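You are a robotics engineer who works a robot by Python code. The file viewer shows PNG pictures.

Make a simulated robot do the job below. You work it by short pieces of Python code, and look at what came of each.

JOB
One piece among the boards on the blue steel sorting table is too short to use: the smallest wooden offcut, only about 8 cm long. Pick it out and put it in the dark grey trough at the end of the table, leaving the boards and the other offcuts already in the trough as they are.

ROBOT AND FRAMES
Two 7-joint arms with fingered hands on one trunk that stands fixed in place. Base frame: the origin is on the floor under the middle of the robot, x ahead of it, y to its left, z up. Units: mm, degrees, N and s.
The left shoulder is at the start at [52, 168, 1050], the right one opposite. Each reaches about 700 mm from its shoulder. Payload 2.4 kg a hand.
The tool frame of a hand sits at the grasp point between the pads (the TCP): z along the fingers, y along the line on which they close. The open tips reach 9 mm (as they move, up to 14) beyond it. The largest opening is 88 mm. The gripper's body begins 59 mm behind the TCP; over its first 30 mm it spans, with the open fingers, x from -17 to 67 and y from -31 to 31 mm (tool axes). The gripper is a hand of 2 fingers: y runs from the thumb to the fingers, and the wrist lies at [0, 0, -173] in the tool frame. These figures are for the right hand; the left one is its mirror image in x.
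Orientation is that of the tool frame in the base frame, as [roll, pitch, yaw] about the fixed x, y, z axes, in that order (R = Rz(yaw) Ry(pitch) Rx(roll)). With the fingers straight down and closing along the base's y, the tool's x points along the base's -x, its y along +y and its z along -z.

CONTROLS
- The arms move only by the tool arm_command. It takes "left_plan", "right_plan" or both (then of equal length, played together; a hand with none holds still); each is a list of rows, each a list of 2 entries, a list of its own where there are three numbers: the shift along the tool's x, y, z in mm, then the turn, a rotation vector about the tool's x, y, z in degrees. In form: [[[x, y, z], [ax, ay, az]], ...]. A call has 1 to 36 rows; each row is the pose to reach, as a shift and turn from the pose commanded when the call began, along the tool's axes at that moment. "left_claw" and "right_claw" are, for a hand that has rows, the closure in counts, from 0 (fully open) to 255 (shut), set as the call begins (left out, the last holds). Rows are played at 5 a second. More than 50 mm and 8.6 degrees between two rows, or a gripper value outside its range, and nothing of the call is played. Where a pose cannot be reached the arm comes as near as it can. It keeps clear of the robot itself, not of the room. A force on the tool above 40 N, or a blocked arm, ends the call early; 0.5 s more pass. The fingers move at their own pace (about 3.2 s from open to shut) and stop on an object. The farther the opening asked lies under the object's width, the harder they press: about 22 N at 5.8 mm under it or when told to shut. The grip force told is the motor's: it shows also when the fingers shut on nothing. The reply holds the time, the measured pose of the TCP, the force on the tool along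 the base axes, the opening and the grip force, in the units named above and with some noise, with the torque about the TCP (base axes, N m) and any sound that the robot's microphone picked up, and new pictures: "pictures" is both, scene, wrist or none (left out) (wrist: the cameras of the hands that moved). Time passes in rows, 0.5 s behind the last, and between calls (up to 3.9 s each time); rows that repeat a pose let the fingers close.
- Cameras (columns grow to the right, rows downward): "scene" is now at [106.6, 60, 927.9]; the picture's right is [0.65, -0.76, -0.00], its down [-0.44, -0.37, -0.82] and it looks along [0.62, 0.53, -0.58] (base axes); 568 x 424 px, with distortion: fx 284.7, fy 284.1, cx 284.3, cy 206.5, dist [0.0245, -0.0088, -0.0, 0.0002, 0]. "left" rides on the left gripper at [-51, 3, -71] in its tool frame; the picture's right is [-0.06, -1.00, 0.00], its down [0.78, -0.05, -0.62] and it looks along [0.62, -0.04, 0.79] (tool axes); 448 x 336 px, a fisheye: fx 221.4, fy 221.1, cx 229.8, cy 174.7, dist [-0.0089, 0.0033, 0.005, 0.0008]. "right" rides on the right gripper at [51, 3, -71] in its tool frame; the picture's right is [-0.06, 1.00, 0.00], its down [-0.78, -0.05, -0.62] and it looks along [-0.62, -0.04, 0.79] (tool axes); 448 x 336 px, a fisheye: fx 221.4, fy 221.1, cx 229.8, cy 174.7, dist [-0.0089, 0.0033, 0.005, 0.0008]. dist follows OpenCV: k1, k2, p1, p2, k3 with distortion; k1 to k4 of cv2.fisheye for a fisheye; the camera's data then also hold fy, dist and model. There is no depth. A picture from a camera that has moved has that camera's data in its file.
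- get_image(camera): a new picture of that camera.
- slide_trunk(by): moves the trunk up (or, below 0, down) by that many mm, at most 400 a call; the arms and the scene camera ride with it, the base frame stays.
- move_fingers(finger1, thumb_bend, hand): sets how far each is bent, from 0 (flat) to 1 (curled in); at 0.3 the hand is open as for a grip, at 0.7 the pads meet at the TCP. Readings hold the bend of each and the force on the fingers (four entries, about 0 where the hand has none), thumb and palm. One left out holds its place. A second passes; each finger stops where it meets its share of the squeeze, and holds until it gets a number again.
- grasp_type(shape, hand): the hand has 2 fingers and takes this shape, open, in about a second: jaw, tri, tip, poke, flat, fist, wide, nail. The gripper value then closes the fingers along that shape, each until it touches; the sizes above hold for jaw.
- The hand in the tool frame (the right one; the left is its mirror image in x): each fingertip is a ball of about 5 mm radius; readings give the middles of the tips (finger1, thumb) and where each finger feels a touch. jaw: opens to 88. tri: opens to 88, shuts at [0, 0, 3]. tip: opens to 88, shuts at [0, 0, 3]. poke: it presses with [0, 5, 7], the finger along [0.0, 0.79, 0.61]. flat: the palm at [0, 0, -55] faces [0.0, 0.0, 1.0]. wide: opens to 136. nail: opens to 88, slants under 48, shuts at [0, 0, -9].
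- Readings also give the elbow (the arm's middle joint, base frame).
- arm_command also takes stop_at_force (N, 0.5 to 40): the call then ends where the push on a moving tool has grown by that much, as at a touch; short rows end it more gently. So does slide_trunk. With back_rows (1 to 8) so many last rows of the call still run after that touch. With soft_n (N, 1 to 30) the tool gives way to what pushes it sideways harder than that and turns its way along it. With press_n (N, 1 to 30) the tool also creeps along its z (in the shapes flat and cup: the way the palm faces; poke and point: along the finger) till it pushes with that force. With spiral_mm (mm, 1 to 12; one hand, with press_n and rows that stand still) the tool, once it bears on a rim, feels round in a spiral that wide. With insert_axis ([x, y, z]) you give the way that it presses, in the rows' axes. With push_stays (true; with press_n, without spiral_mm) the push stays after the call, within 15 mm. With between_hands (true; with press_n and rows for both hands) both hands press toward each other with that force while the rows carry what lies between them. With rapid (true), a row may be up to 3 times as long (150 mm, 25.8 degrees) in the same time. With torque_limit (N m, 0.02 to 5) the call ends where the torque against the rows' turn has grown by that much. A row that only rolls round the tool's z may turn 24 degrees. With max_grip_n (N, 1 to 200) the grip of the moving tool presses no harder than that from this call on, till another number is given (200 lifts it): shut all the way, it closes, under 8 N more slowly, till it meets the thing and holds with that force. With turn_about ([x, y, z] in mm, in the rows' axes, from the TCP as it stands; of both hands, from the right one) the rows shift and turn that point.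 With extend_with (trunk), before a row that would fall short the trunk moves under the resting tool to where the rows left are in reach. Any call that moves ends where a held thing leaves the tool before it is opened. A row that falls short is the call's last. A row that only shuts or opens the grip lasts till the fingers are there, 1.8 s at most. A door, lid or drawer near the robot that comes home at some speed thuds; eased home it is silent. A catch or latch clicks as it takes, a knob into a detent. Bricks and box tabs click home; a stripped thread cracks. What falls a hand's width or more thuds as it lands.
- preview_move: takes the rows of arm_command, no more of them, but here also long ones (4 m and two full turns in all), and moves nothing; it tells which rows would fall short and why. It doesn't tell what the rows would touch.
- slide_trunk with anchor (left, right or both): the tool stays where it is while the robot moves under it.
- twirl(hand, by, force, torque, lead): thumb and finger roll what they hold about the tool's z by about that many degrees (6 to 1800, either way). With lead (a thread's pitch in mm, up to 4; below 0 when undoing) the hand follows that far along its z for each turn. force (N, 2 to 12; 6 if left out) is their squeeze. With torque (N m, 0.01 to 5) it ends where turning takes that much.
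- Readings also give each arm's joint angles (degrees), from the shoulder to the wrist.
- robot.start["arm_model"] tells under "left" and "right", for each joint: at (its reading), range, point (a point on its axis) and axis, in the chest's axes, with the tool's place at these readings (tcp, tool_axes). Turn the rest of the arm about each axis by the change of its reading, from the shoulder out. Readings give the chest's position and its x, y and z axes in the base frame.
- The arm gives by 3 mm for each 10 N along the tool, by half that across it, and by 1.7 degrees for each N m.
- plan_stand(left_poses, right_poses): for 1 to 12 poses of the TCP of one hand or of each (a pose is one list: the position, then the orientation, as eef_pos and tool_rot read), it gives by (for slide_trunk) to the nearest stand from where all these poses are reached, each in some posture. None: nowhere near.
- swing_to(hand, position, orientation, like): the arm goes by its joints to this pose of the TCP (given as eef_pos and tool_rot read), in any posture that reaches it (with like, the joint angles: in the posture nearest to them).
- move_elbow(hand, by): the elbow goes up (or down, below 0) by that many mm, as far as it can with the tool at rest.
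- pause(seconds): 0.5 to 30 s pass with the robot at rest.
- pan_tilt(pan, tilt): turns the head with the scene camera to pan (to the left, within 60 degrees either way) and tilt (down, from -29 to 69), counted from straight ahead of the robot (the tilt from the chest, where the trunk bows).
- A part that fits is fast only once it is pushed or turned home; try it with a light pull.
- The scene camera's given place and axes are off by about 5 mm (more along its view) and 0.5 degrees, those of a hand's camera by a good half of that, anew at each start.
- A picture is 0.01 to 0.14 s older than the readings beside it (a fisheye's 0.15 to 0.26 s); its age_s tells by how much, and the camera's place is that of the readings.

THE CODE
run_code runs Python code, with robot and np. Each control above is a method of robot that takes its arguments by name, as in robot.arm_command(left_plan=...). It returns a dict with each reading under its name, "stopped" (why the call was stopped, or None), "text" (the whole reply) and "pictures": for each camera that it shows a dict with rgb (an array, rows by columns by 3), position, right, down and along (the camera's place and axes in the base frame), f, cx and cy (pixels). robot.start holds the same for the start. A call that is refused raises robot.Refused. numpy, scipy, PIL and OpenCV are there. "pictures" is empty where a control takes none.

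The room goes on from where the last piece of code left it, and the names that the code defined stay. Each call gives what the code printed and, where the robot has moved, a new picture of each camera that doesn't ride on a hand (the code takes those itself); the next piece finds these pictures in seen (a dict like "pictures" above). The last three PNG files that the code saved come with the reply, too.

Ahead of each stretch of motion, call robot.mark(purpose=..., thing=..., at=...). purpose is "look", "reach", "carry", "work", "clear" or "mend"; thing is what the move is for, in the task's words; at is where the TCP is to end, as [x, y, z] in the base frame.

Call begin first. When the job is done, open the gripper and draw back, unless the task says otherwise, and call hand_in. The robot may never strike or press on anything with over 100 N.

Request:
begin()

```text
The code runs in /workdir/runs/start0.
clock: 0.0
left_eef_pos: [360.1, 328.5, 1000.0]
left_tool_rot: [-179.9, -0.1, 180.0]
left_force: [-0.5, 0.4, 0.2]
left_wrist_torque: [0.01, 0.01, 0.04]
left_finger_gap: 87.8
left_finger_force: 0.1
left_shape: jaw
left_bend: [0.3, 0.3]
left_finger forces: [0.0, 0.1, 0.1, 0.0, 0.0, 0.0]
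left_fingertips: [[0.1, 49.8, 3.2], [0.5, -49.8, 2.6]]
left_joint angles: [99.8, 73.6, -66.2, 103.5, 97.3, -115.2, 121.7]
left_elbow: [149.2, 416.7, 1066.8]
right_eef_pos: [386.9, -2.5, 1014.0]
right_tool_rot: [-179.9, -0.1, 180.0]
right_force: [-0.1, 0.0, 0.5]
right_wrist_torque: [0.0, 0.01, -0.04]
right_finger_gap: 87.8
right_finger_force: 0.1
right_shape: jaw
right_bend: [0.3, 0.3]
right_finger forces: [0.1, 0.0, 0.1, 0.0, 0.0, 0.0]
right_fingertips: [[0.5, 49.0, 4.0], [0.2, -49.2, 3.0]]
right_joint angles: [101.1, 16.3, -65.4, 94.3, 96.0, -115.2, -9.9]
right_elbow: [316.6, -222.0, 1078.2]
trunk travel left (down, up): [-281.0, 569.0]
chest position: [35.1, 0.7, 1052.2]
chest axes: [[0.9915, -0.0002, -0.13], [0.0, 1.0, -0.0014], [0.13, 0.0014, 0.9915]]
head pan, tilt: [40.2, 35.1]
at 0 s; pictures: scene
```

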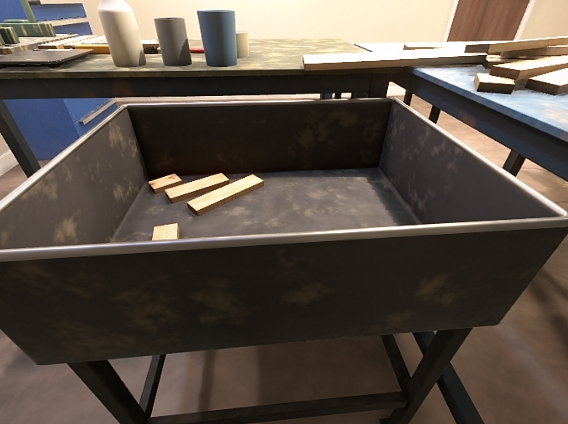

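```python
from PIL import Image
import json
def save(p, name, scale=2):
    im = Image.fromarray(p['rgb'])
    im = im.resize((im.width*scale, im.height*scale), Image.LANCZOS)
    im.save(name)
print(robot.start.keys())
print(robot.start['arm_model'])
s0 = robot.start['pictures']['scene']
print({k:v for k,v in s0.items() if k!='rgb'})
l0 = robot.get_image(camera='left')
r0 = robot.get_image(camera='right')
print(l0.keys())
l0=l0['pictures']['left']; r0=r0['pictures']['right']
print({k:v for k,v in l0.items() if k!='rgb'})
print({k:v for k,v in r0.items() if k!='rgb'})
save(s0,'s0.png'); save(l0,'l0.png'); save(r0,'r0.png')
```

```text
dict_keys(['stopped', 'text', 'clock', 'left_eef_pos', 'left_tool_rot', 'left_force', 'left_wrist_torque', 'left_finger_gap', 'left_finger_force', 'left_shape', 'left_bend', 'left_finger forces', 'left_fingertips', 'left_joint angles', 'left_elbow', 'right_eef_pos', 'right_tool_rot', 'right_force', 'right_wrist_torque', 'right_finger_gap', 'right_finger_force', 'right_shape', 'right_bend', 'right_finger forces', 'right_fingertips', 'right_joint angles', 'right_elbow', 'trunk travel left (down, up)', 'chest position', 'chest axes', 'head pan, tilt', 'pictures', 'arm_model'])
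{'left': {'at': [99.82, 73.64, -66.16, 103.5, 97.26, -115.24, 121.66], 'range': [[-66.0, 170.0], [-23.0, 147.0], [-147.0, 147.0], [2.0, 144.0], [-164.0, 164.0], [-115.0, 115.0], [-172.0, 172.0]], 'point': [[16.0, 102.3, 0.2], [16.0, 166.4, 0.3], [38.5, 244.2, 4.3], [112.8, 418.7, 29.0], [181.8, 404.7, 75.7], [301.8, 324.1, 164.6], [309.1, 324.2, 110.1]], 'axis': [[0.0002, -1.0, -0.0014], [-0.1742, -0.0014, 0.9847], [-0.2772, -0.9595, -0.0504], [0.5412, -0.1126, -0.8333], [-0.7072, 0.4751, -0.5236], [-0.5196, -0.8515, -0.0708], [-0.1321, -0.0018, 0.9912]], 'slides': [False, False, False, False, False, False, False], 'tcp': [324.7, 324.4, -7.0], 'tool_axes': [[-0.9912, -0.0005, -0.1321], [-0.0008, 1.0, 0.0017], [0.1321, 0.0018, -0.9912]]}, 'right': {'at': [101.15, 16.32, -65.4, 94.3, 96.03, -115.25, -9.87], 'range': [[-66.0, 170.0], [-23.0, 147.0], [-147.0, 147.0], [2.0, 144.0], [-164.0, 164.0], [-115.0, 115.0], [-172.0, 172.0]], 'point': [[16.1, -105.2, -0.1], [16.1, -169.3, -0.2], [92.4, -192.1, 15.1], [275.1, -221.3, 63.4], [309.0, -156.1, 105.0], [325.5, -4.9, 180.4], [332.8, -4.9, 125.9]], 'axis': [[0.0002, -1.0, -0.0014], [0.197, 0.0014, -0.9804], [0.941, -0.2811, 0.1887], [-0.2937, -0.4008, 0.8678], [0.0973, 0.8906, 0.4443], [0.9765, -0.1716, 0.1302], [0.1324, 0.001, -0.9912]], 'slides': [False, False, False, False, False, False, False], 'tcp': [348.4, -4.7, 8.9], 'tool_axes': [[-0.9912, 0.0002, -0.1324], [0.0001, 1.0, 0.0011], [0.1324, 0.001, -0.9912]]}}
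{'position': array([106.6,  60. , 927.9]), 'right': array([ 0.6459, -0.7634, -0.0014]), 'down': array([-0.4422, -0.3727, -0.8158]), 'along': array([ 0.6223,  0.5275, -0.5783]), 'f': 284.7, 'cx': 284.3, 'cy': 206.5, 'fy': 284.1, 'dist': array([ 0.0245, -0.0088, -0.    ,  0.0002,  0.    ]), 'model': 'radial', 'age_s': 0.119}
dict_keys(['stopped', 'text', 'taken', 'pictures'])
{'position': array([ 412. ,  331.2, 1070.5]), 'right': array([ 6.19e-02, -9.98e-01,  2.00e-04]), 'down': array([-0.7825, -0.0484,  0.6207]), 'along': array([-0.6196, -0.0386, -0.784 ]), 'f': 221.4, 'cx': 229.8, 'cy': 174.7, 'fy': 221.1, 'dist': array([-0.0089,  0.0033,  0.005 ,  0.0008]), 'model': 'fisheye', 'age_s': 0.241}
{'position': array([ 336.7,    1.7, 1084.6]), 'right': array([ 0.0615,  0.9981, -0.0019]), 'down': array([ 0.7842, -0.0471,  0.6187]), 'along': array([ 0.6174, -0.0395, -0.7856]), 'f': 221.4, 'cx': 229.8, 'cy': 174.7, 'fy': 221.1, 'dist': array([-0.0089,  0.0033,  0.005 ,  0.0008]), 'model': 'fisheye', 'age_s': 0.235}
at 0 s; pictures: s0.png, l0.png, r0.png
```

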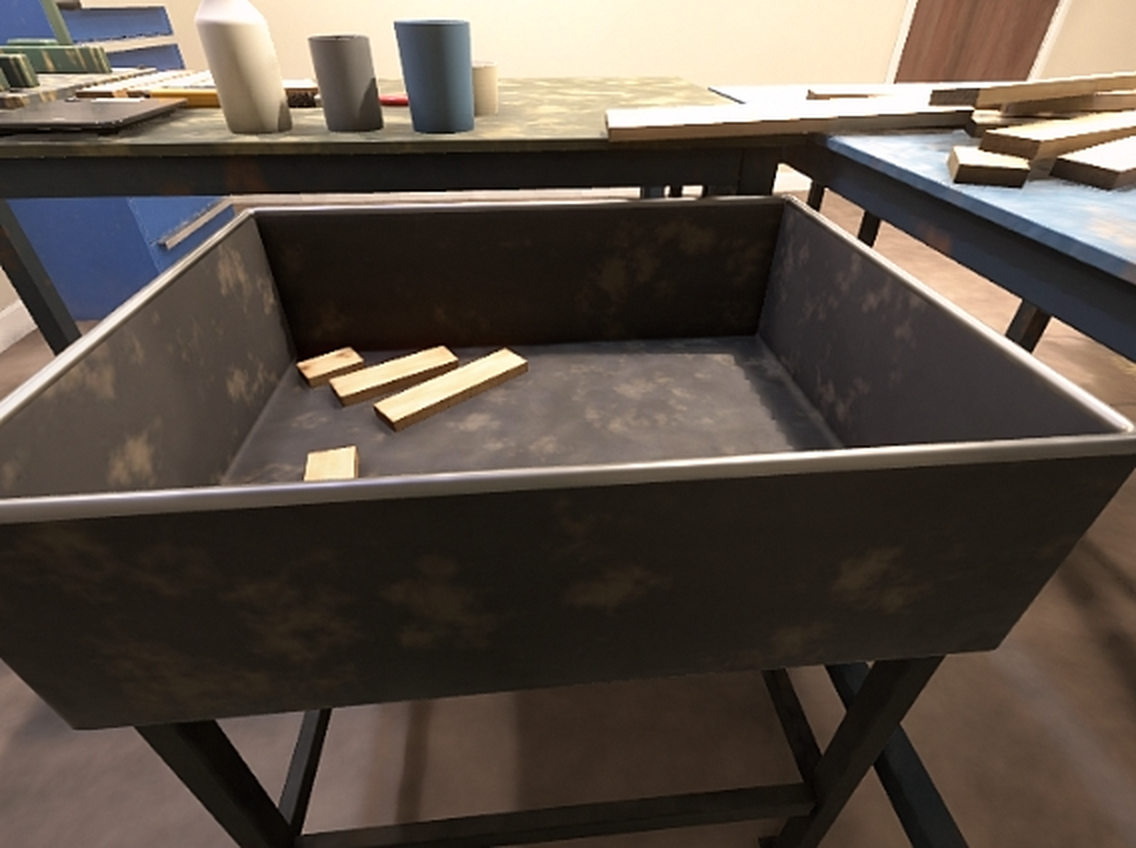

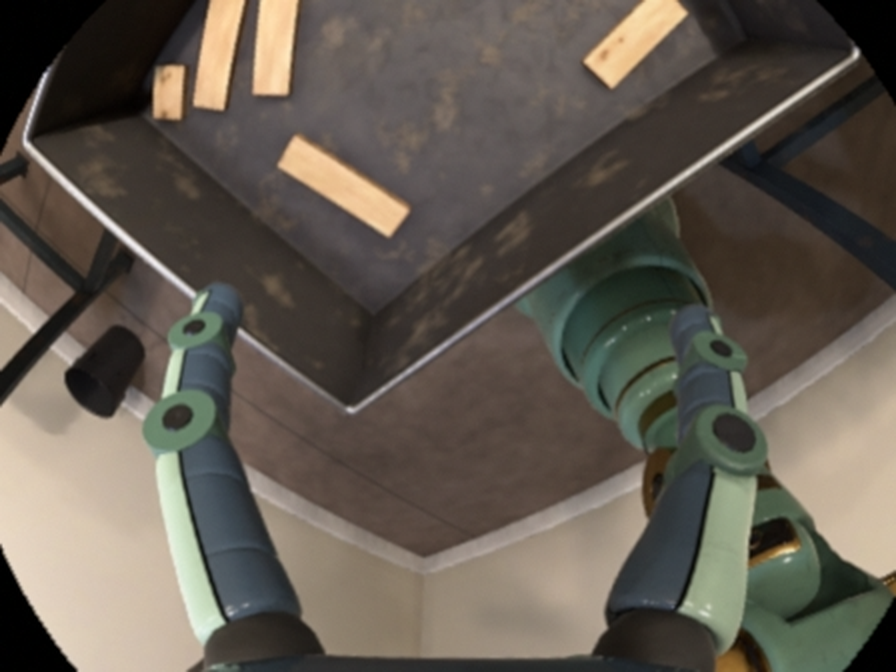

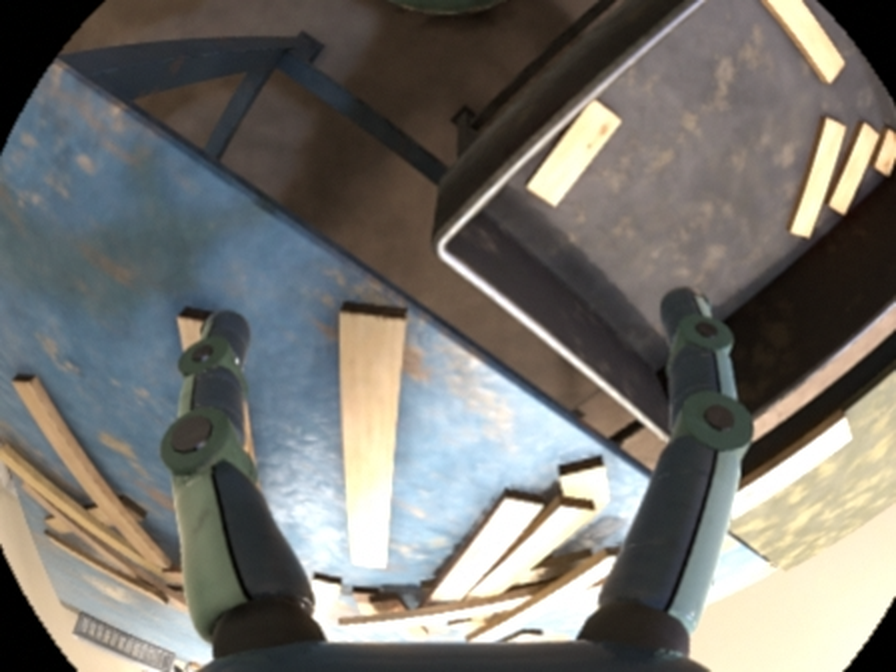

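```python
robot.mark(purpose="look", thing="boards on the blue steel sorting table", at=[386.9,-2.5,1014.0])
r = robot.pan_tilt(pan=-8, tilt=22)
print(r['text'])
s1 = r['pictures']['scene']
print({k:v for k,v in s1.items() if k!='rgb'})
save(s1,'s1.png',3)
```

```text
clock: 1.6
left_eef_pos: [359.7, 328.3, 1000.0]
left_tool_rot: [-179.9, -0.2, 180.0]
left_force: [-0.2, 0.5, 0.6]
left_wrist_torque: [0.0, 0.01, -0.02]
left_finger_gap: 87.8
left_finger_force: 0.0
left_shape: jaw
left_bend: [0.3, 0.3]
left_finger forces: [0.0, 0.1, 0.0, 0.1, 0.1, 0.0]
left_fingertips: [[0.1, 49.8, 3.2], [0.5, -49.8, 2.6]]
left_joint angles: [99.8, 73.7, -66.1, 103.5, 97.4, -115.3, 121.7]
left_elbow: [149.2, 416.7, 1066.8]
right_eef_pos: [386.7, -2.7, 1014.3]
right_tool_rot: [-179.8, -0.1, 180.0]
right_force: [0.2, 0.4, -0.3]
right_wrist_torque: [0.02, -0.01, 0.01]
right_finger_gap: 87.8
right_finger_force: 0.1
right_shape: jaw
right_bend: [0.3, 0.3]
right_finger forces: [0.0, 0.0, 0.1, 0.1, 0.0, 0.1]
right_fingertips: [[0.5, 49.0, 4.0], [0.2, -49.2, 3.0]]
right_joint angles: [101.2, 16.3, -65.4, 94.3, 96.1, -115.3, -9.8]
right_elbow: [316.6, -222.0, 1078.2]
trunk travel left (down, up): [-281.0, 569.0]
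chest position: [35.1, 0.6, 1052.2]
chest axes: [[0.9915, -0.0002, -0.1301], [0.0, 1.0, -0.0013], [0.1301, 0.0013, 0.9915]]
head pan, tilt: [-8.0, 22.0]
{'position': array([132.5, -12.2, 949.5]), 'right': array([-0.1396, -0.9902,  0.0018]), 'down': array([-0.374,  0.051, -0.926]), 'along': array([ 0.9168, -0.13  , -0.3775]), 'f': 284.7, 'cx': 284.3, 'cy': 206.5, 'fy': 284.1, 'dist': array([ 0.0245, -0.0088, -0.    ,  0.0002,  0.    ]), 'model': 'radial', 'age_s': 0.107}
at 2 s; pictures: scene, s1.png
```

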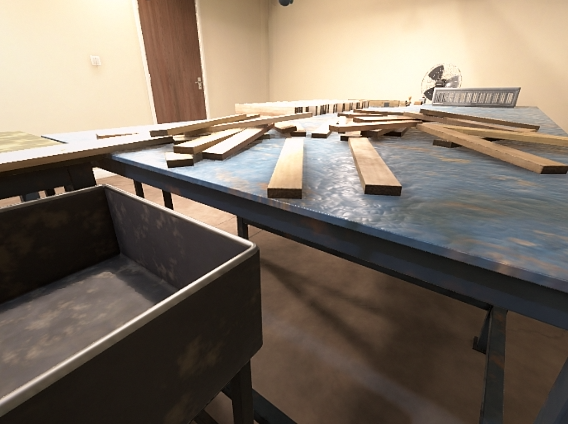

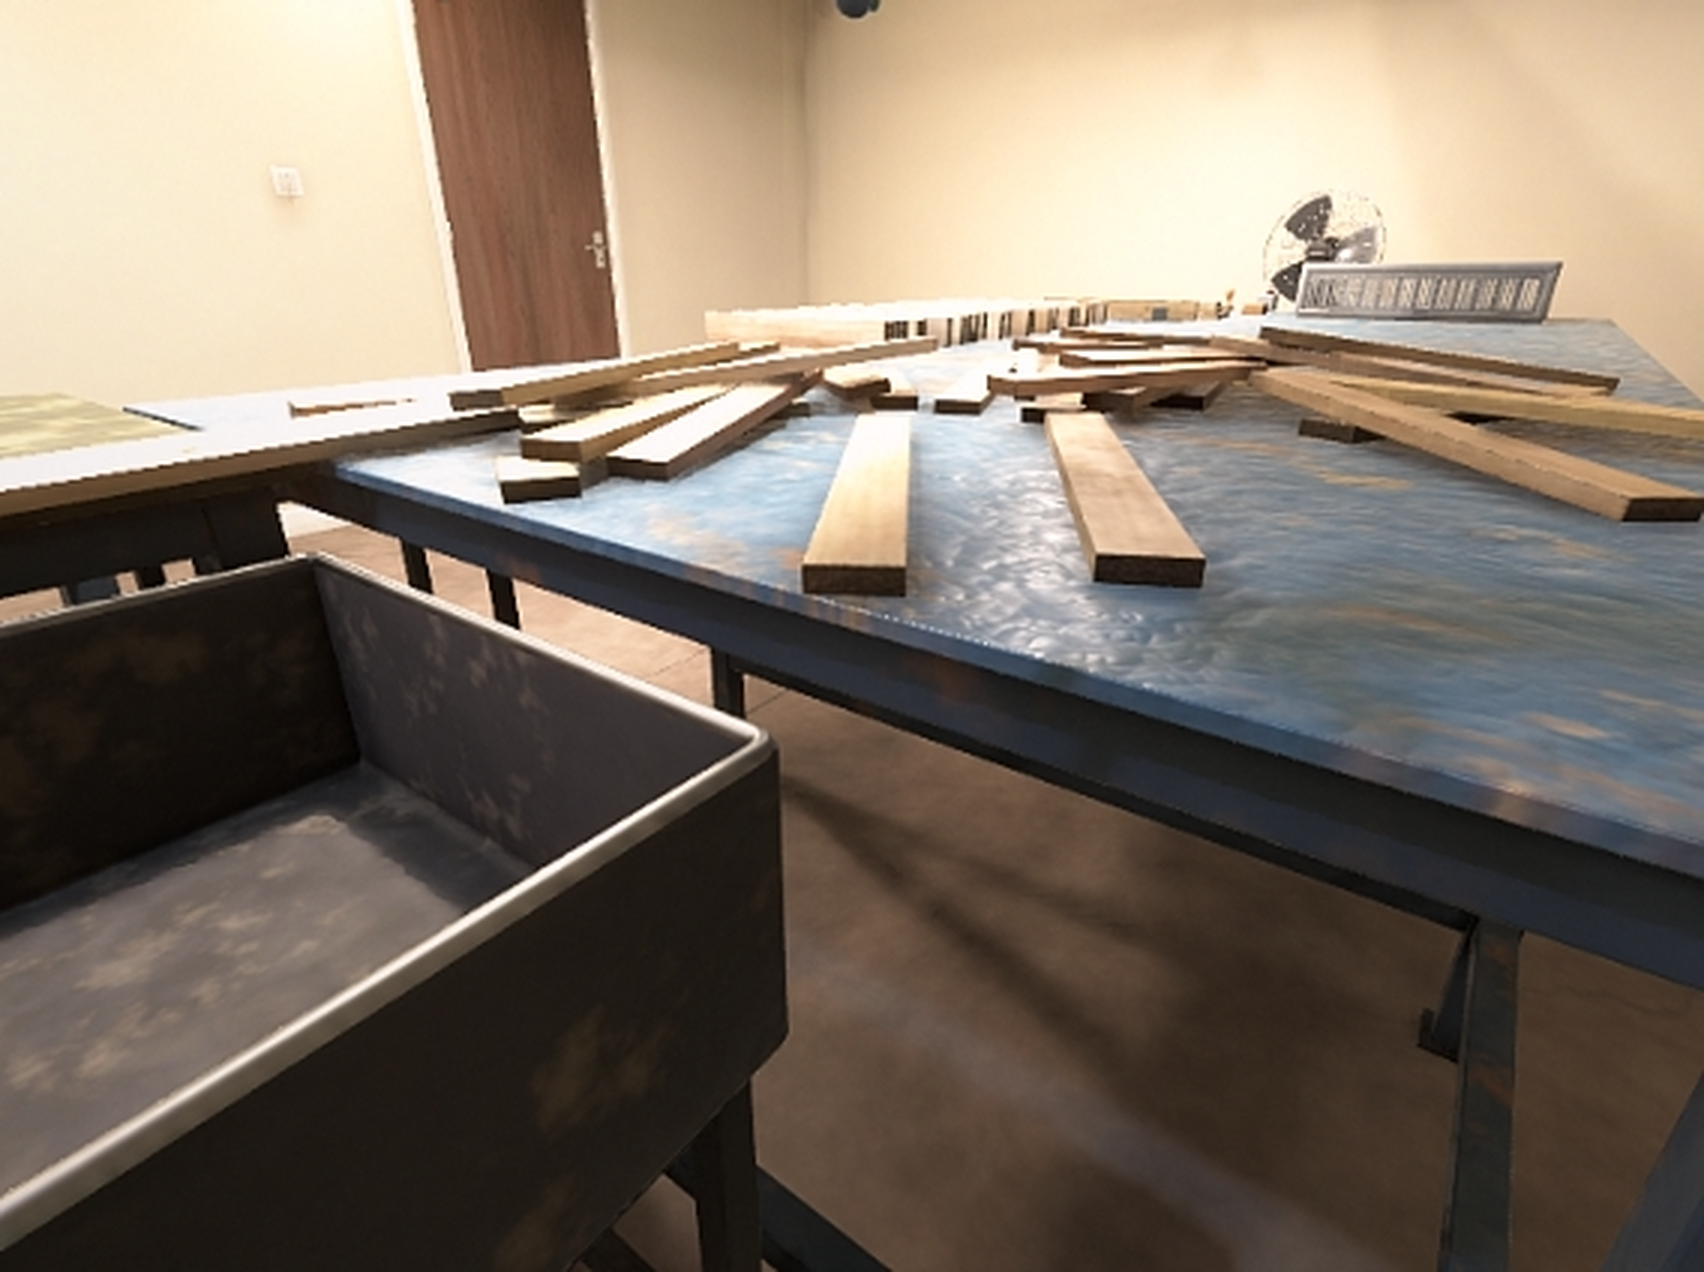

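```python
import cv2
def crop(p, box, name, scale=8):
    im = Image.fromarray(p['rgb']).crop(box)
    im = im.resize((im.width*scale, im.height*scale), Image.BICUBIC)
    im.save(name)
def avg(cam, n=8):
    ps=[robot.get_image(camera=cam)['pictures'][cam] for i in range(n)]
    p=dict(ps[-1]); p['rgb']=np.mean([q['rgb'].astype(float) for q in ps],0).round().astype(np.uint8)
    for k in ['position','right','down','along']:
        p[k]=np.mean([q[k] for q in ps],0)
    return p
s1=avg('scene'); r0=avg('right')
crop(s1,(140,100,290,190),'a.png',9)
crop(s0,(440,20,568,110),'b.png',9)
crop(r0,(200,200,340,330),'c.png',8)
```

```text
at 2 s; pictures: a.png, b.png, c.png
```

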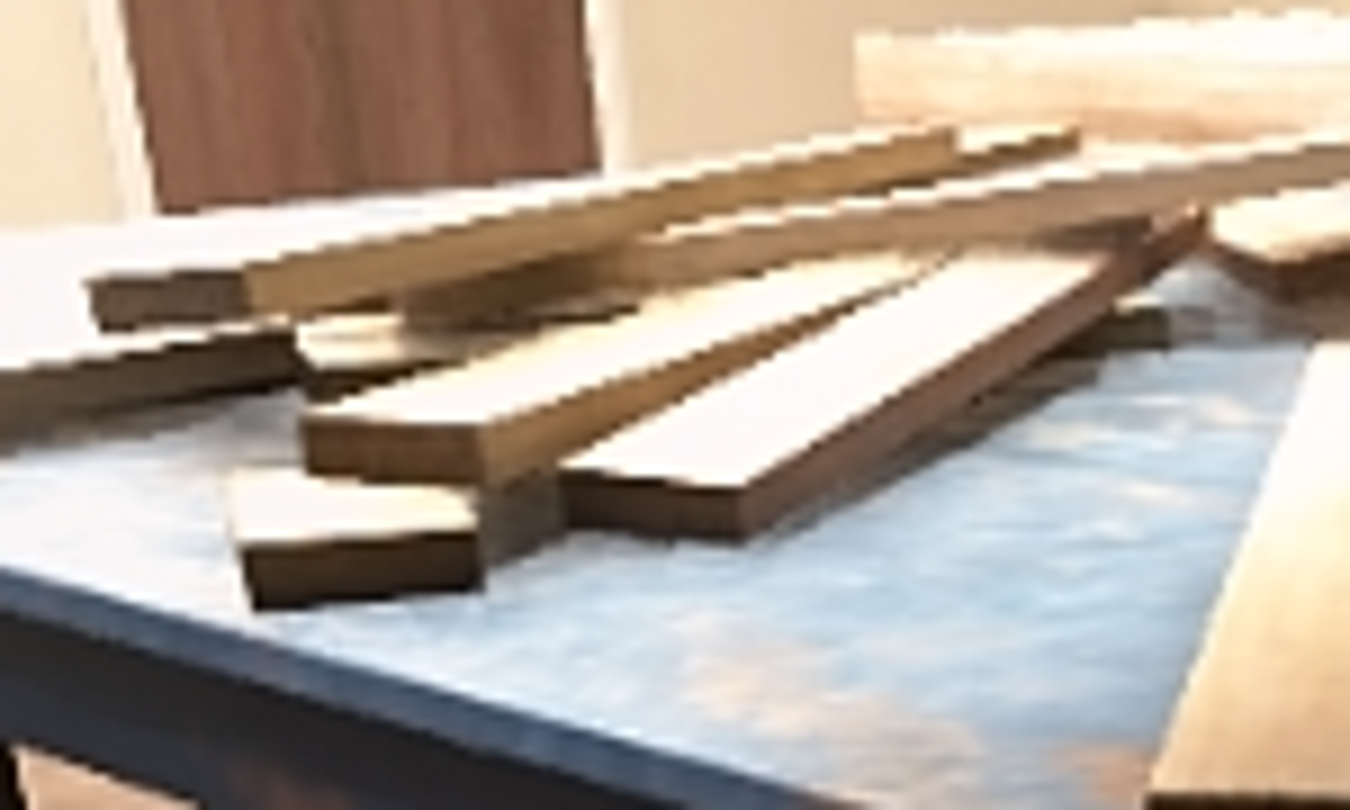

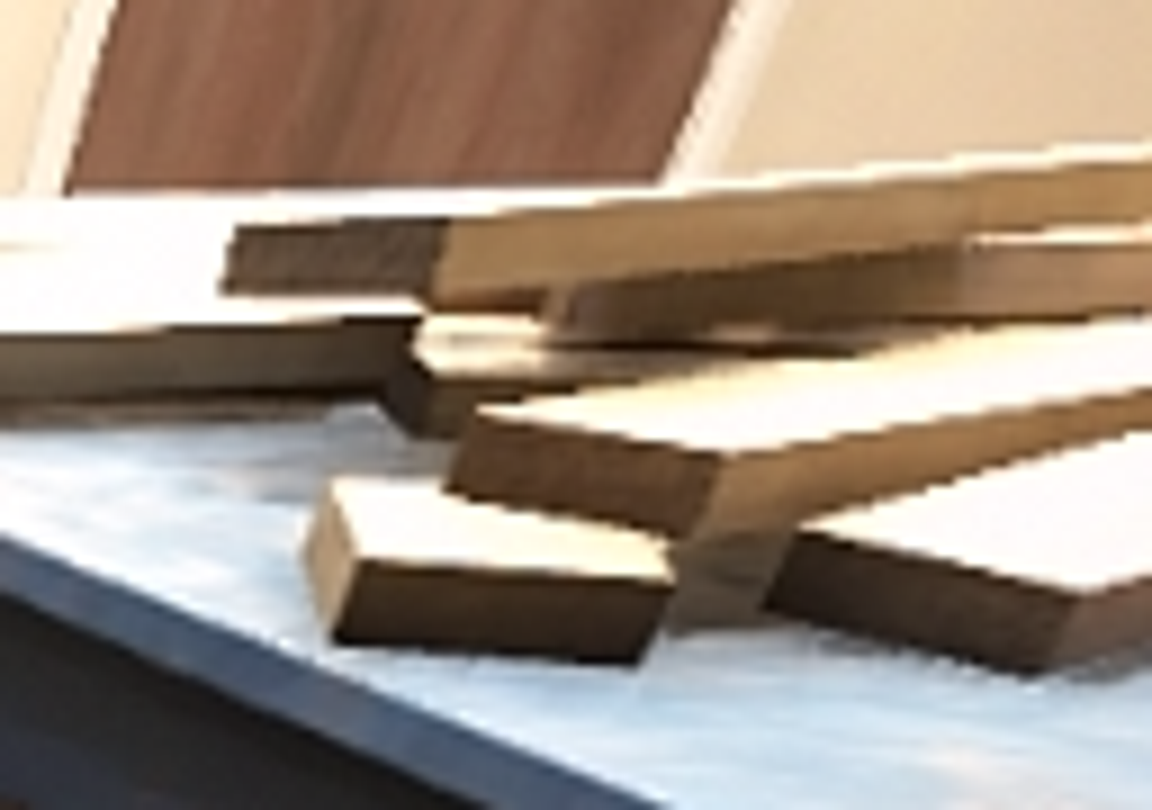

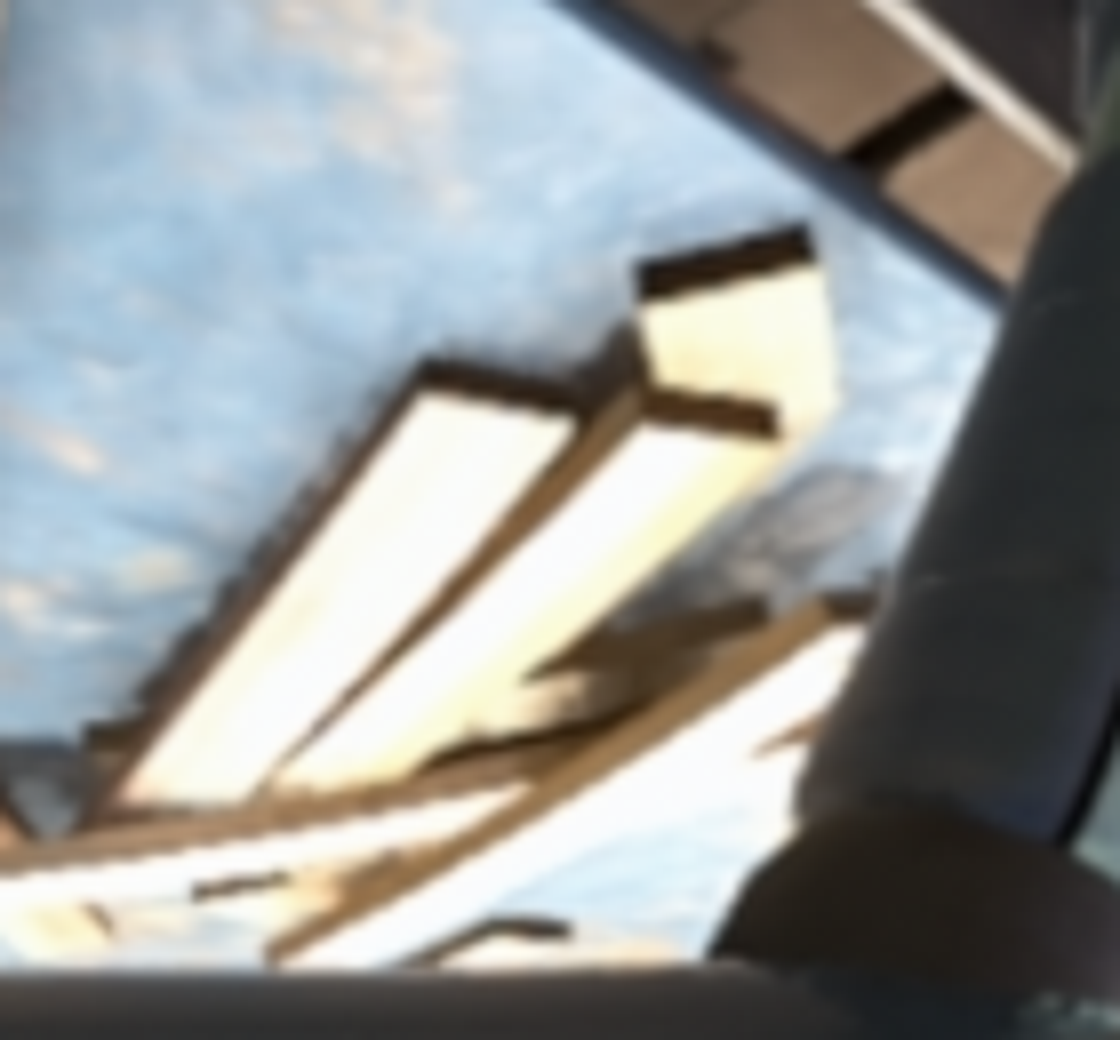

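```python
from scipy.spatial.transform import Rotation as Rot
def Kof(p): return np.array([[p['f'],0,p['cx']],[0,p['fy'],p['cy']],[0,0,1.]])
def Rof(p):
    M=np.array([p['right'],p['down'],p['along']],float).T
    u,s,vt=np.linalg.svd(M); return u@vt
def ray(p,uv):
    pts=np.array(uv,float).reshape(1,1,2)
    if p['model']=='fisheye':
        n=cv2.fisheye.undistortPoints(pts,Kof(p),np.array(p['dist'],float))[0,0]
    else:
        n=cv2.undistortPoints(pts,Kof(p),np.array(p['dist'],float))[0,0]
    d=Rof(p)@np.array([n[0],n[1],1.]); return np.array(p['position'],float), d/np.linalg.norm(d)
def proj(p,X):
    X=np.array(X,float).reshape(-1,3); Xc=(X-p['position'])@Rof(p)
    if p['model']=='fisheye':
        r=np.hypot(Xc[:,0],Xc[:,1]); th=np.arctan2(r,Xc[:,2]); k=p['dist']
        td=th*(1+k[0]*th**2+k[1]*th**4+k[2]*th**6+k[3]*th**8)
        return np.stack([p['f']*td*Xc[:,0]/r+p['cx'],p['fy']*td*Xc[:,1]/r+p['cy']],1)
    return cv2.projectPoints(Xc,np.zeros(3),np.zeros(3),Kof(p),np.array(p['dist'],float))[0][:,0]
def tri(*obs):
    A=np.zeros((3,3));b=np.zeros(3)
    for p,uv in obs:
        o,d=ray(p,uv); M=np.eye(3)-np.outer(d,d); A+=M;b+=M@o
    X=np.linalg.solve(A,b)
    return X.round(1), [np.round(proj(p,X)[0]-uv,1) for p,uv in obs]
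def onz(p,uv,z):
    o,d=ray(p,uv); return (o+d*(z-o[2])/d[2]).round(1)
def C(box,sc): return lambda x,y:(box[0]+x/sc-0.5, box[1]+y/sc-0.5)
A=C((140,100),9);B=C((440,20),9);Cc=C((200,200),8)
pts={
'off near-left top':(A(240,545),B(358,560),Cc(818,262)),
'off near-right top':(A(478,530),B(674,582),Cc(640,303)),
'off near-left bot':(A(253,612),B(330,645),Cc(808,225)),
'off near-right bot':(A(484,590),B(640,667),Cc(635,265)),
'off far-left top':(A(228,470),B(330,478),Cc(838,410)),
'b1 left top':(A(300,413),B(478,410),Cc(780,440)),
'b1 right top':(A(480,425),B(724,455),Cc(642,420)),
'b1 left bot':(A(307,473),B(443,490),Cc(778,405)),
'b1 right bot':(A(487,488),B(690,540),Cc(645,385)),
'b2 left top':(A(557,467),B(797,528),Cc(576,418)),
'b2 right top':(A(742,488),B(1085,592),Cc(422,390)),
'b2 right bot':(A(745,543),B(1040,675),Cc(425,358)),
}
for k,(a,b,c) in pts.items():
    print(k,tri((s1,a),(s0,b),(r0,c)))
```

```text
off near-left top (array([707.4, 136.5, 820. ]), [array([1.2, 1.6]), array([4.6, 0.3]), array([4. , 0.5])])
off near-right top (array([718.1,  89.2, 820.4]), [array([0.7, 1.1]), array([5.1, 0.5]), array([3.8, 0.5])])
off near-left bot (array([711.1, 137. , 804.5]), [array([1.1, 1.4]), array([4. , 0.3]), array([3.6, 0.5])])
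off near-right bot (array([720.2,  89.5, 806.1]), [array([0.9, 1.2]), array([4.5, 0.2]), array([3.5, 0.4])])
off far-left top (array([783.3, 156.9, 821.2]), [array([0.8, 1.7]), array([4.3, 0.1]), array([3.5, 0.6])])
b1 left top (array([768.9, 134.2, 837.5]), [array([1.2, 1.5]), array([4.6, 0.3]), array([4. , 0.5])])
b1 right top (array([751.4,  91.6, 836.9]), [array([0.8, 1.5]), array([ 5.5, -0. ]), array([3.9, 0.6])])
b1 left bot (array([773.9, 136.1, 822.5]), [array([1. , 1.4]), array([4.1, 0.2]), array([3.5, 0.5])])
b1 right bot (array([757. ,  93.1, 821.6]), [array([0.6, 1.3]), array([ 4.1, -0.1]), array([2.9, 0.5])])
b2 left top (array([768.9,  77.1, 823.6]), [array([1.1, 1.3]), array([ 5.4, -0. ]), array([4.1, 0.4])])
b2 right top (array([751.7,  33.1, 821.4]), [array([0.9, 1.2]), array([ 6.3, -0. ]), array([4.1, 0.4])])
b2 right bot (array([757.7,  34. , 806.7]), [array([0.8, 1.2]), array([ 5.5, -0.2]), array([3.5, 0.4])])
at 2 s; pictures: none, as the robot has not moved
```

```python
def Rtool(head,tilt):
    R0=np.diag([-1.,1,-1])
    return Rot.from_euler('z',head,degrees=True).as_matrix()@Rot.from_euler('y',-tilt,degrees=True).as_matrix()@R0
def rpy(R): return [float(v) for v in Rot.from_matrix(R).as_euler('xyz',degrees=True)]
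print(Rtool(14,45))
for t in [0,15,30,45,60,70]:
    for hand in ['left','right']:
        try:
            r=robot.plan_stand(**{hand+'_poses':[[730,117,814]+rpy(Rtool(14,t))]})
            print(t,hand,r['text'])
        except robot.Refused as e: print(t,hand,'ref',e)
l0=avg('left')
save(l0,'l0.png',3); save(r0,'r0.png',3); save(s0,'s0.png',3)
```

```text
[[-0.68610269 -0.2419219   0.68610269]
 [-0.17106461  0.97029573  0.17106461]
 [-0.70710678  0.         -0.70710678]]
0 left by: None
0 right by: None
15 left by: None
15 right by: None
30 left by: None
30 right by: None
45 left by: None
45 right by: None
60 left by: None
60 right by: None
70 left by: -200.0
70 right by: None
at 2 s; pictures: scene, l0.png, r0.png, s0.png
```

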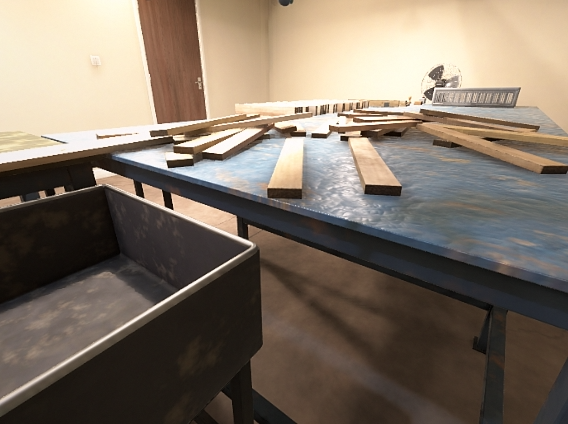

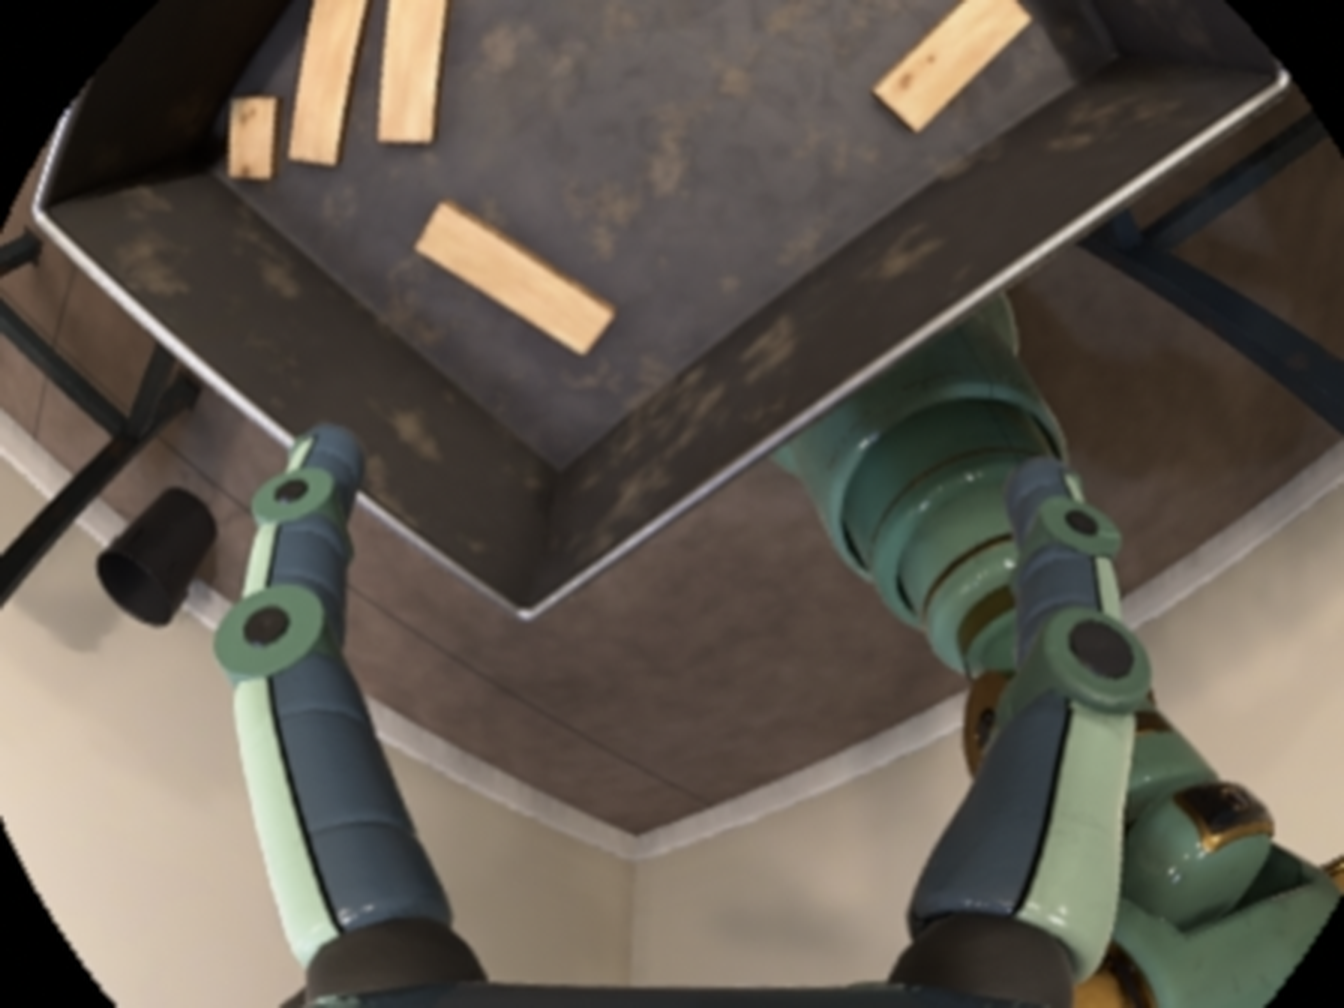

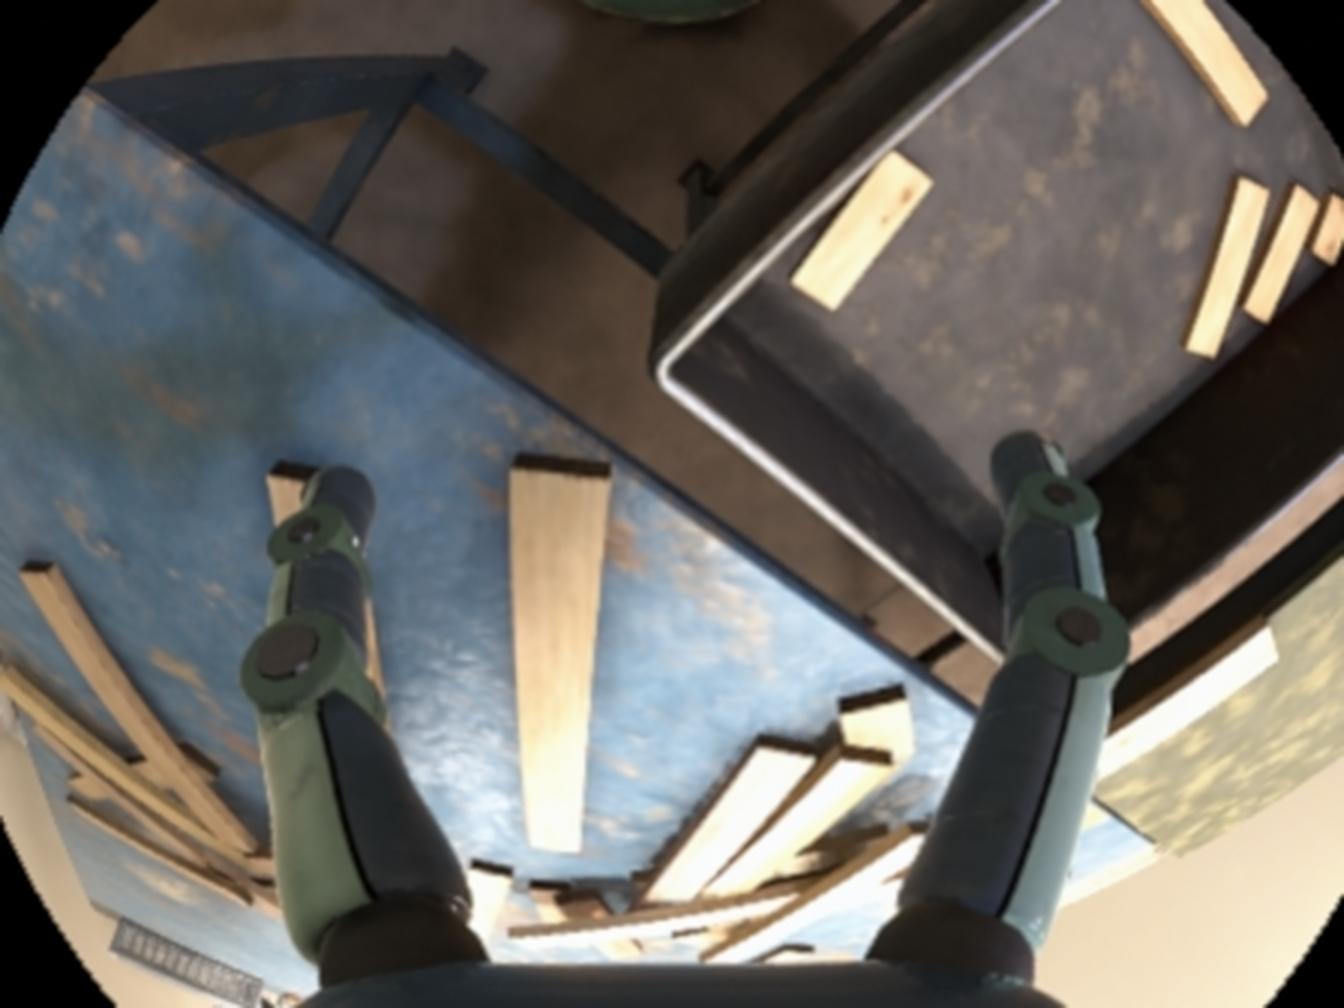

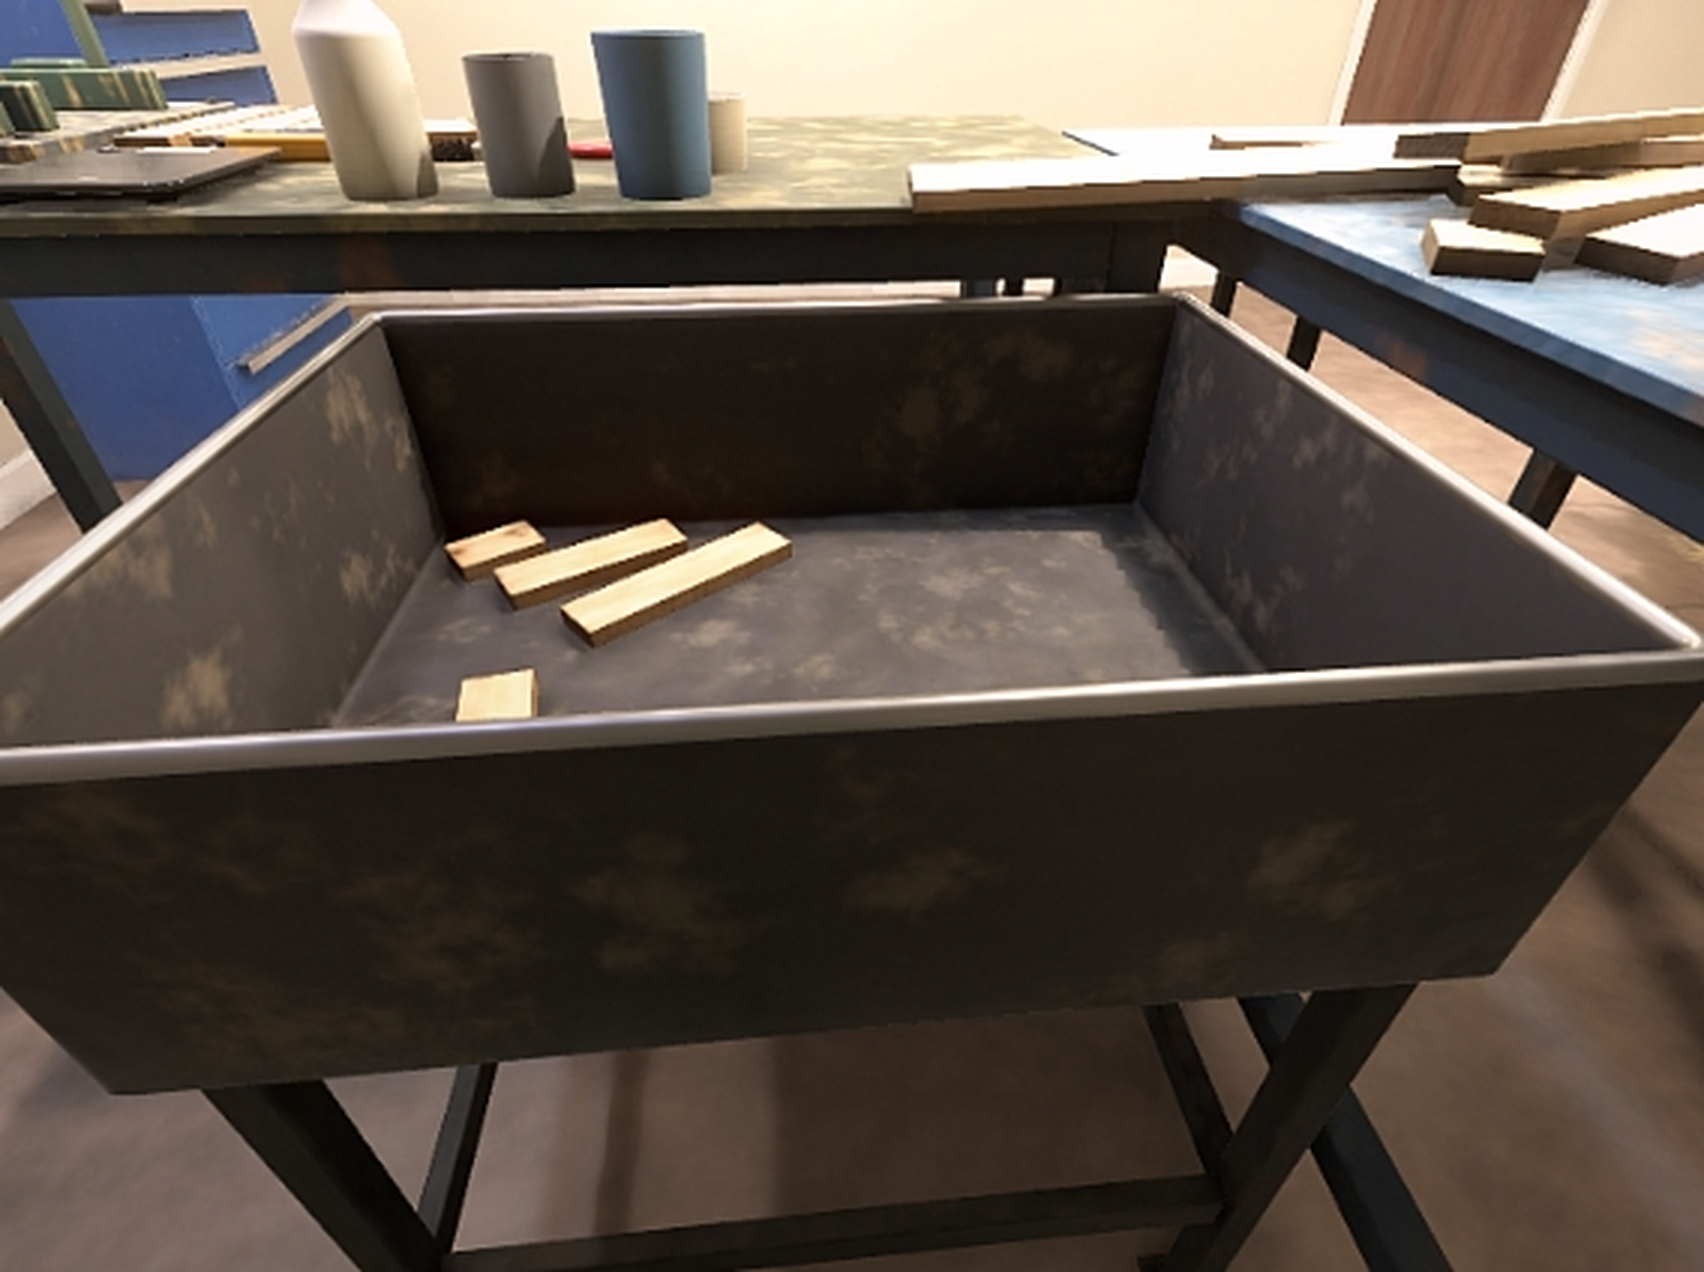

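```python
F=C((0,0),3)
P={
'rim near-right':[(s0,F(1696,648)),(s1,F(762,736)),(r0,F(664,375)),(l0,F(1284,79))],
'rim far-left':[(s0,F(376,316)),(l0,F(38,210))],
'rim far-right':[(s0,F(1180,297)),(s1,F(314,558))],
'floor far-left':[(s0,F(445,535)),(l0,F(212,172))],
'p4 a':[(s0,F(533,670)),(l0,F(443,202)),(r0,F(1243,126))],
'p4 b':[(s0,F(462,680)),(l0,F(415,246)),(r0,F(1268,97))],
'p5 a':[(l0,F(875,91)),(r0,F(933,182))],
'p5 b':[(l0,F(918,132)),(r0,F(894,151))],
'p5 c':[(l0,F(1032,18)),(r0,F(791,283))],
'p3 a':[(s0,F(591,633)),(l0,F(433,142)),(r0,F(1239,177))],
'p3 b':[(s0,F(561,607)),(l0,F(379,141)),(r0,F(1270,189))],
'p3 c':[(s0,F(792,543)),(r0,F(1187,349))],
'p3 d':[(s0,F(757,522)),(r0,F(1215,358))],
'p2 a':[(s0,F(513,596)),(l0,F(335,165)),(r0,F(1296,184))],
'p2 b':[(s0,F(494,571)),(l0,F(290,159)),(r0,F(1318,198))],
'p2 c':[(s0,F(687,537)),(r0,F(1246,312))],
'p2 d':[(s0,F(666,518)),(r0,F(1267,323))],
'B3 nl top':[(s1,F(803,565)),(r0,F(611,479))],
'B3 nr top':[(s1,F(906,566)),(r0,F(511,469))],
'B3 nl bot':[(s1,F(803,593)),(r0,F(609,462))],
'B3 nr bot':[(s1,F(906,595)),(r0,F(514,453))],
'B3 fl top':[(s1,F(859,415)),(r0,F(581,852))],
'B3 fr top':[(s1,F(912,415)),(r0,F(529,848))],
'B4 nr top':[(s1,F(1205,559)),(r0,F(266,474))],
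'B4 nr bot':[(s1,F(1202,588)),(r0,F(275,459))],
'B5 nl top':[(s1,F(1629,499)),(r0,F(53,569))],
}
for k,v in P.items(): print(k,tri(*v))
```

```text
rim near-right (array([504.7, -18.7, 733.7]), [array([7.9, 1.6]), array([-0.1,  2.1]), array([3.9, 2.2]), array([0.1, 1.1])])
rim far-left (array([388.9, 779. , 734. ]), [array([1.8, 0.9]), array([-0.9,  1.7])])
rim far-right (array([898.2, 350. , 719.8]), [array([0. , 0.4]), array([-0.2, -0.3])])
floor far-left (array([370.4, 740.1, 563.9]), [array([0.6, 0.2]), array([-0.3,  0.4])])
p4 a (array([315. , 519.3, 557.4]), [array([2.2, 2.6]), array([0.3, 1. ]), array([2.2, 1.2])])
p4 b (array([278.7, 547.2, 557.4]), [array([2.1, 2.3]), array([0.2, 1.1]), array([1.9, 1.1])])
p5 a (array([418.6, 192.7, 543.7]), [array([-0.4,  1.1]), array([-0.3,  1.1])])
p5 b (array([392.6, 156.1, 550.9]), [array([-0.3,  0.9]), array([-0.2,  0.9])])
p5 c (array([510.1,  73. , 544.4]), [array([-0.6,  1.1]), array([-0.2,  1.3])])
p3 a (array([365.6, 524.4, 558. ]), [array([1.9, 2.5]), array([0.5, 0.8]), array([2.3, 1.2])])
p3 b (array([370.2, 570.1, 559. ]), [array([1.3, 2.1]), array([0.5, 1.2]), array([1.8, 1.6])])
p3 c (array([547.9, 495.9, 564.5]), [array([2. , 1.7]), array([1.9, 0.1])])
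p3 d (array([555.3, 543.9, 563.5]), [array([2.2, 1.9]), array([2.2, 0.1])])
p2 a (array([355.9, 612. , 557.9]), [array([1.4, 2.2]), array([0.7, 0.6]), array([2. , 1.3])])
p2 b (array([365.3, 654.9, 557.9]), [array([1.3, 2.5]), array([0.9, 1.2]), array([2.1, 2. ])])
p2 c (array([499. , 571.5, 563.4]), [array([2.1, 1.8]), array([2. , 0.1])])
p2 d (array([507. , 608.3, 565.5]), [array([2. , 1.7]), array([1.9, 0.1])])
B3 nl top (array([510.3, -44.8, 824.1]), [array([ 2.3, -0.5]), array([ 2.3, -0.3])])
B3 nr top (array([500.4, -91.9, 825.2]), [array([ 2.5, -0.8]), array([ 2.5, -0.4])])
B3 nl bot (array([508.7, -45.6, 811. ]), [array([ 3.2, -0.7]), array([ 3.1, -0.5])])
B3 nr bot (array([499.9, -92.8, 811.2]), [array([ 2.9, -0.9]), array([ 2.8, -0.4])])
B3 fl top (array([ 913.9, -132. ,  831.6]), [array([ 1.9, -0.6]), array([ 1.9, -0.4])])
B3 fr top (array([ 907.2, -180.1,  832.2]), [array([ 2.1, -0.9]), array([ 2. , -0.5])])
B4 nr top (array([ 489.6, -233.2,  826.9]), [array([ 3.1, -1.5]), array([ 2.6, -0.4])])
B4 nr bot (array([ 488.9, -234.3,  812.8]), [array([ 3.4, -1.7]), array([ 2.8, -0.5])])
B5 nl top (array([ 551.1, -520.2,  828.8]), [array([ 0.9, -0.5]), array([ 0.5, -0.1])])
at 2 s; pictures: none, as the robot has not moved
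```

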